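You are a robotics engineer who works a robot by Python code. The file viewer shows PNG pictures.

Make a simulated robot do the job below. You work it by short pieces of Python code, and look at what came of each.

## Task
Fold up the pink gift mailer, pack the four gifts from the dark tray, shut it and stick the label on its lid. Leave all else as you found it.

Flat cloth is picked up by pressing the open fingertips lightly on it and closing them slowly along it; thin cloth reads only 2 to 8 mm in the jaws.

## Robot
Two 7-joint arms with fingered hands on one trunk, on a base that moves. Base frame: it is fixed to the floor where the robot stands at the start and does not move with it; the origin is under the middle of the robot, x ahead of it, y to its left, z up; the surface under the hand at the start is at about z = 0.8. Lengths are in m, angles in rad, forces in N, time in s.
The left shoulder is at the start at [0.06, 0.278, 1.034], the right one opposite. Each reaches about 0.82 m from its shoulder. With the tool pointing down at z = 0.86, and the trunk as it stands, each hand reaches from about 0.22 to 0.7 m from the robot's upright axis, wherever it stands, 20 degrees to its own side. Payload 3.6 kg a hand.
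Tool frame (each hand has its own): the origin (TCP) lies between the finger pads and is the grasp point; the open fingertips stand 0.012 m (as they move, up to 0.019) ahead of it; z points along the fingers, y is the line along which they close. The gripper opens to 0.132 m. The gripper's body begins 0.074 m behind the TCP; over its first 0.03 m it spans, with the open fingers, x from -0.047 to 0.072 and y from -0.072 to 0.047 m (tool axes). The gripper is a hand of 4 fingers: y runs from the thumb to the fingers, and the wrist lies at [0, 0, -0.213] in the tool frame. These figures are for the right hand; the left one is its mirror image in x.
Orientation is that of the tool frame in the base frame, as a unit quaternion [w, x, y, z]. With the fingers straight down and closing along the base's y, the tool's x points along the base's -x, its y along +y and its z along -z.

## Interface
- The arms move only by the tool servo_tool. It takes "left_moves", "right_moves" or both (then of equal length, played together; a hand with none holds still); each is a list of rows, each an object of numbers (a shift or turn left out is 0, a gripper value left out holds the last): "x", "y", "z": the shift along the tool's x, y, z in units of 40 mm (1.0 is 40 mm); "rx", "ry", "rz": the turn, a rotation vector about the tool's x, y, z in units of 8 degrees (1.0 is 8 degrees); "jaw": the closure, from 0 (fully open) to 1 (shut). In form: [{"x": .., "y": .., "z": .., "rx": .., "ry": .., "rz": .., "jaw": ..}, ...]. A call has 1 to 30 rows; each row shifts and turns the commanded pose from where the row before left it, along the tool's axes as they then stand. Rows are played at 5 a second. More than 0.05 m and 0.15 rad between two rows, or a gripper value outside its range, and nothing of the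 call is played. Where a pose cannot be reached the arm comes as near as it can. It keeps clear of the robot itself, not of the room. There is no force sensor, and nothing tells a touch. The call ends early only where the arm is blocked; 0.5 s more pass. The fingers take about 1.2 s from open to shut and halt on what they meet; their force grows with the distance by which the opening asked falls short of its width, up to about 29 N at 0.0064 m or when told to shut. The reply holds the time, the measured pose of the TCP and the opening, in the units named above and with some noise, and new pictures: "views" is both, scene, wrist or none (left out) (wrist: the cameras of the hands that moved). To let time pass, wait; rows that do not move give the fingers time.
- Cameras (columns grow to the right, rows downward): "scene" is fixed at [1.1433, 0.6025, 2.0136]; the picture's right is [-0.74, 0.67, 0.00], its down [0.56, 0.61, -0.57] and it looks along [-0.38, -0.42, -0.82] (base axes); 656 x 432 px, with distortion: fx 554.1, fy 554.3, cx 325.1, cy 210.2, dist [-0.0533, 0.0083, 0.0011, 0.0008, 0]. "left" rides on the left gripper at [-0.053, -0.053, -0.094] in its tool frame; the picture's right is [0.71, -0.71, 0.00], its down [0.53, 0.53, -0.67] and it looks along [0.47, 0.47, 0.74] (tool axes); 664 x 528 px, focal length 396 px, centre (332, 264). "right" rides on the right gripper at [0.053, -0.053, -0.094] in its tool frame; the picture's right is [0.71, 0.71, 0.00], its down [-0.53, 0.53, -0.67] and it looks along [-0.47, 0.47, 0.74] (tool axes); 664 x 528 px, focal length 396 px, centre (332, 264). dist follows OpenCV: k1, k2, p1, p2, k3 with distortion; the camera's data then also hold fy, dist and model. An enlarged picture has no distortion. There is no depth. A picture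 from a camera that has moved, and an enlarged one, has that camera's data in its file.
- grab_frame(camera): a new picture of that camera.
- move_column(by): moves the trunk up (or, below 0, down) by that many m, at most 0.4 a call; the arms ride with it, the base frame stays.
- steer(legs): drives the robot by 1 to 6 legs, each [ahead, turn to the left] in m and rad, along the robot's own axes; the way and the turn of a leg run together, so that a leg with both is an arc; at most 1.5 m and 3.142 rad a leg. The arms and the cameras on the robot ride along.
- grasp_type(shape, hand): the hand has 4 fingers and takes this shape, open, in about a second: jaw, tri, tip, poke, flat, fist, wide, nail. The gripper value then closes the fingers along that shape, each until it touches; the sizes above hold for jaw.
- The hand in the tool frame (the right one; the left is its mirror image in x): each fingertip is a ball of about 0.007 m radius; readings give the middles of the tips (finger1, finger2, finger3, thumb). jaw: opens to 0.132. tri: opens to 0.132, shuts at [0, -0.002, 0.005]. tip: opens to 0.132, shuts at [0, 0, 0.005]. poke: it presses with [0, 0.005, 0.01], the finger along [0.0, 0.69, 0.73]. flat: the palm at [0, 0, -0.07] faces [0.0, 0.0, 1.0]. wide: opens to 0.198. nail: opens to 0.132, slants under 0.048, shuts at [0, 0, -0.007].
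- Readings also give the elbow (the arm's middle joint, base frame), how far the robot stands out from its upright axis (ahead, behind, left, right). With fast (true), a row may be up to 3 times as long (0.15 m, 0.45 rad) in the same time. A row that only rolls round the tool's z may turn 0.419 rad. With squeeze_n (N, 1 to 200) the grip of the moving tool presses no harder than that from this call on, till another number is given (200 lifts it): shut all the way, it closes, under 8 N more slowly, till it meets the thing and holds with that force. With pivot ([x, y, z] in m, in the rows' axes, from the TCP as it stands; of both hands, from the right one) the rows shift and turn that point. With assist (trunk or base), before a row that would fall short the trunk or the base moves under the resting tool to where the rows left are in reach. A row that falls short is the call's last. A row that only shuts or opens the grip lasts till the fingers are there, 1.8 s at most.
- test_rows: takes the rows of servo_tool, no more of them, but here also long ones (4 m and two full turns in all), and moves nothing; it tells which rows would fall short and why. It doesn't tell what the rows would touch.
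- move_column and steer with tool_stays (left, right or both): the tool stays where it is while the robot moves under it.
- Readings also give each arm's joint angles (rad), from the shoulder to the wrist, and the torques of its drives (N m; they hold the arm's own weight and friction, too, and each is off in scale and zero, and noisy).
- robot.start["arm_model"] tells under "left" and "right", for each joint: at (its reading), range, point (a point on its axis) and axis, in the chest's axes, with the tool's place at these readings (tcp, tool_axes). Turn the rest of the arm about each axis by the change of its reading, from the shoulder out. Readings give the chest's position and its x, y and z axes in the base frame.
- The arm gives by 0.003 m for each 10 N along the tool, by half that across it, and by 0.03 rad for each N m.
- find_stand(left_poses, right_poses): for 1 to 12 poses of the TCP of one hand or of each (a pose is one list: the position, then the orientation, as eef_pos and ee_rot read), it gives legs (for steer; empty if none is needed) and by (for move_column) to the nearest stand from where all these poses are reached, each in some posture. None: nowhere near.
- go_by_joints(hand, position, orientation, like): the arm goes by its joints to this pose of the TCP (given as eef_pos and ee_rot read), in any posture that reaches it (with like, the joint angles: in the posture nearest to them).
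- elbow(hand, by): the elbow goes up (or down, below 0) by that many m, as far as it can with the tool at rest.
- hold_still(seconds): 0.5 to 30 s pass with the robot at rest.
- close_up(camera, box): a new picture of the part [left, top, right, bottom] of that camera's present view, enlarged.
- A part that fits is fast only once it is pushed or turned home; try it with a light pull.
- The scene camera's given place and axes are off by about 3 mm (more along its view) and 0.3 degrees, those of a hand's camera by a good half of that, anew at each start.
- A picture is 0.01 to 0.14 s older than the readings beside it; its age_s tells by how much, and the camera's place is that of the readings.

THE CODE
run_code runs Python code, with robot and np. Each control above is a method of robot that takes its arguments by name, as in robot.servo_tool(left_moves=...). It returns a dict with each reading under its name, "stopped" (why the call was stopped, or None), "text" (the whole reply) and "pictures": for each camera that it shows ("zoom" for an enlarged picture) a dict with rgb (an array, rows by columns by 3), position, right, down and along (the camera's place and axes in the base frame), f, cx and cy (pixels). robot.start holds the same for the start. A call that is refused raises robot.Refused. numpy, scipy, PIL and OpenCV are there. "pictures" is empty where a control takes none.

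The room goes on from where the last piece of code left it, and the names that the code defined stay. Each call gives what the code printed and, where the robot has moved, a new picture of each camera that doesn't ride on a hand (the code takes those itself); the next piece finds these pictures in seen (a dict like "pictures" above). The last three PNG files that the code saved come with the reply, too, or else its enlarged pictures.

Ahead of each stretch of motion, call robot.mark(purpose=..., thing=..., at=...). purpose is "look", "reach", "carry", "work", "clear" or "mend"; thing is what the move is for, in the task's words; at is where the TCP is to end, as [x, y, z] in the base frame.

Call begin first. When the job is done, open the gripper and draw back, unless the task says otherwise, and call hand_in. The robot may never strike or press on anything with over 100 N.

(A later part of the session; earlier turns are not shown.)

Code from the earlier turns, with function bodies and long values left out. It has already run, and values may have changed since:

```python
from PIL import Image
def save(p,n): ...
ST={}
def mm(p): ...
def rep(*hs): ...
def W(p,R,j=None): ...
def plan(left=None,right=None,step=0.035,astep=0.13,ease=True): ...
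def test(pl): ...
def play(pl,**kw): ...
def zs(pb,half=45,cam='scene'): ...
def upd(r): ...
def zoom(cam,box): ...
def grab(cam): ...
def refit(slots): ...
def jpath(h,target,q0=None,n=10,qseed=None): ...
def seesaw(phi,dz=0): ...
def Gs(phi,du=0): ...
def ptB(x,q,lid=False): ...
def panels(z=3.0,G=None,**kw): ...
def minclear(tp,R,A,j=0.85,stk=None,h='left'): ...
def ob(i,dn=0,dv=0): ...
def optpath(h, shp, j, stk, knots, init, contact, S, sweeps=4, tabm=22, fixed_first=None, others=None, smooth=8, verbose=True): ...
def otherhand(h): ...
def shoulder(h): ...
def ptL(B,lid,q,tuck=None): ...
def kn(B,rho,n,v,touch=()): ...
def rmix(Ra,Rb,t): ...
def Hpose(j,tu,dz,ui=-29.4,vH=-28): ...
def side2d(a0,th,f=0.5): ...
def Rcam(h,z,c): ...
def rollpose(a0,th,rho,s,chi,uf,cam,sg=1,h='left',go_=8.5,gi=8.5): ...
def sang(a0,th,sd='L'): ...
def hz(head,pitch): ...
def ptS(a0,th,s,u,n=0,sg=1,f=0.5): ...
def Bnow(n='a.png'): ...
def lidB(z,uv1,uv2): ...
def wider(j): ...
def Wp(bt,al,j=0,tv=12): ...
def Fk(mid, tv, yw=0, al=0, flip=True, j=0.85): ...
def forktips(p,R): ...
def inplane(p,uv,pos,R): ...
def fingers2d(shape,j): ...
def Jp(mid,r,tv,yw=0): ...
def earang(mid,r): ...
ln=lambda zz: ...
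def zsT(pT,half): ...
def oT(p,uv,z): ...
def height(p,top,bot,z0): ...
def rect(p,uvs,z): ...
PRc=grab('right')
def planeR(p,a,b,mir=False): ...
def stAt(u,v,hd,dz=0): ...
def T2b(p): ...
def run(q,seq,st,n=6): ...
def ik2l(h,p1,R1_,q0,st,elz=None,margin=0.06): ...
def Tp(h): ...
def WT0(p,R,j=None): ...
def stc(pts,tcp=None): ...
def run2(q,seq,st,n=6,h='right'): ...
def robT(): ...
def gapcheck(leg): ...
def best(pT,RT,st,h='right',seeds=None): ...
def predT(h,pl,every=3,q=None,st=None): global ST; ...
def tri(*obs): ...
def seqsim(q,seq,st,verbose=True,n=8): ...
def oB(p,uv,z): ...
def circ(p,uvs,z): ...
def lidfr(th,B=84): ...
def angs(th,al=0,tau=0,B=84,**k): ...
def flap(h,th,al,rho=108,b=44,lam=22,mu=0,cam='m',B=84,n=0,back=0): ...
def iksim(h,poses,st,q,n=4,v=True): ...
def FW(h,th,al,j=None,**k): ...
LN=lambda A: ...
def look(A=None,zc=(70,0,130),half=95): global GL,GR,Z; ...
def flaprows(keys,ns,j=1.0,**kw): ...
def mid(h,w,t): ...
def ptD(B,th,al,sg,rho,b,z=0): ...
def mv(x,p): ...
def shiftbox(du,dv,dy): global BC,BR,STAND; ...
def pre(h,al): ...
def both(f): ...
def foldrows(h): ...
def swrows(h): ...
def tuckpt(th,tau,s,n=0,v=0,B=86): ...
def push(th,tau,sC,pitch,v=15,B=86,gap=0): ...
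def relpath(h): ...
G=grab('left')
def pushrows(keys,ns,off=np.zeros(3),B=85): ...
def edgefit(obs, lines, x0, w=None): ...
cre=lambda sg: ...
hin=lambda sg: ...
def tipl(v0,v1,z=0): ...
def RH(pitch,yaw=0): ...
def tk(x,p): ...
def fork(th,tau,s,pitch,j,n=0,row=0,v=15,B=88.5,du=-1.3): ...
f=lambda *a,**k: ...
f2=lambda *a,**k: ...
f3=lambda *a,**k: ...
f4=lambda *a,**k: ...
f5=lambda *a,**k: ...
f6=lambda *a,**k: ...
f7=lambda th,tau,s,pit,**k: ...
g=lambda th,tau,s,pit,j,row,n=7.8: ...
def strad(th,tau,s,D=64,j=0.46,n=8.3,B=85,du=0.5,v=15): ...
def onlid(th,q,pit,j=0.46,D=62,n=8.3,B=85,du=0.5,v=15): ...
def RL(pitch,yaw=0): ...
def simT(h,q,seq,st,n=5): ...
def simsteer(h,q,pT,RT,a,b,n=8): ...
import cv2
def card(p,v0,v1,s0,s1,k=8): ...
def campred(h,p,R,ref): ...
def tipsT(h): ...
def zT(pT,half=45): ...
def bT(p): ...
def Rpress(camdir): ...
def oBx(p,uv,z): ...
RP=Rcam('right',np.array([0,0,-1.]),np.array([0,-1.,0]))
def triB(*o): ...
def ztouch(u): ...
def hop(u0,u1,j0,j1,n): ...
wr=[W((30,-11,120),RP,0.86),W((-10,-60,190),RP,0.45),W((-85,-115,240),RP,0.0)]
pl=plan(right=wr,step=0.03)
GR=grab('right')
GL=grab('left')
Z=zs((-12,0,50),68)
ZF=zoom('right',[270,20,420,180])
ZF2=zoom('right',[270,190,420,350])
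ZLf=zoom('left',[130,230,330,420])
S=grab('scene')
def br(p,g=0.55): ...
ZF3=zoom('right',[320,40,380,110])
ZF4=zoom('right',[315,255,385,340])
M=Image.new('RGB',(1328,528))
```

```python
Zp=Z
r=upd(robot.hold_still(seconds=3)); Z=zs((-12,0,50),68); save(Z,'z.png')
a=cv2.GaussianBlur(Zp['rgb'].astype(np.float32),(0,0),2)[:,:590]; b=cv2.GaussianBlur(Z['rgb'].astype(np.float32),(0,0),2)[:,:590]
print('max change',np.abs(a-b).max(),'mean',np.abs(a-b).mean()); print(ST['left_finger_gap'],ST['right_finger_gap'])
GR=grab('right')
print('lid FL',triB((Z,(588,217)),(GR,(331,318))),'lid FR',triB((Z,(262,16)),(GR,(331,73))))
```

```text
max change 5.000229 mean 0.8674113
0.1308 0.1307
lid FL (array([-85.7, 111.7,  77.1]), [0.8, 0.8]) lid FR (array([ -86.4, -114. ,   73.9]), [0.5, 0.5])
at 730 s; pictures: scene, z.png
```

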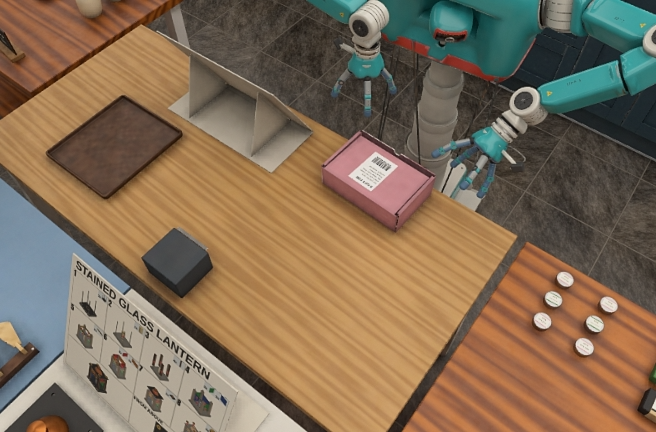

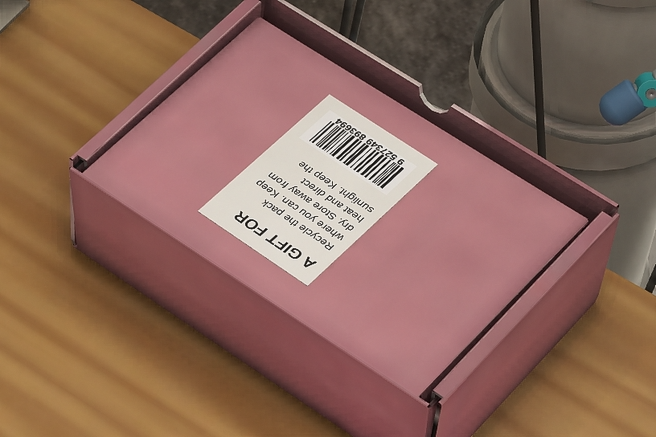

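Request:
hand_in()

```text
Handed in.
```

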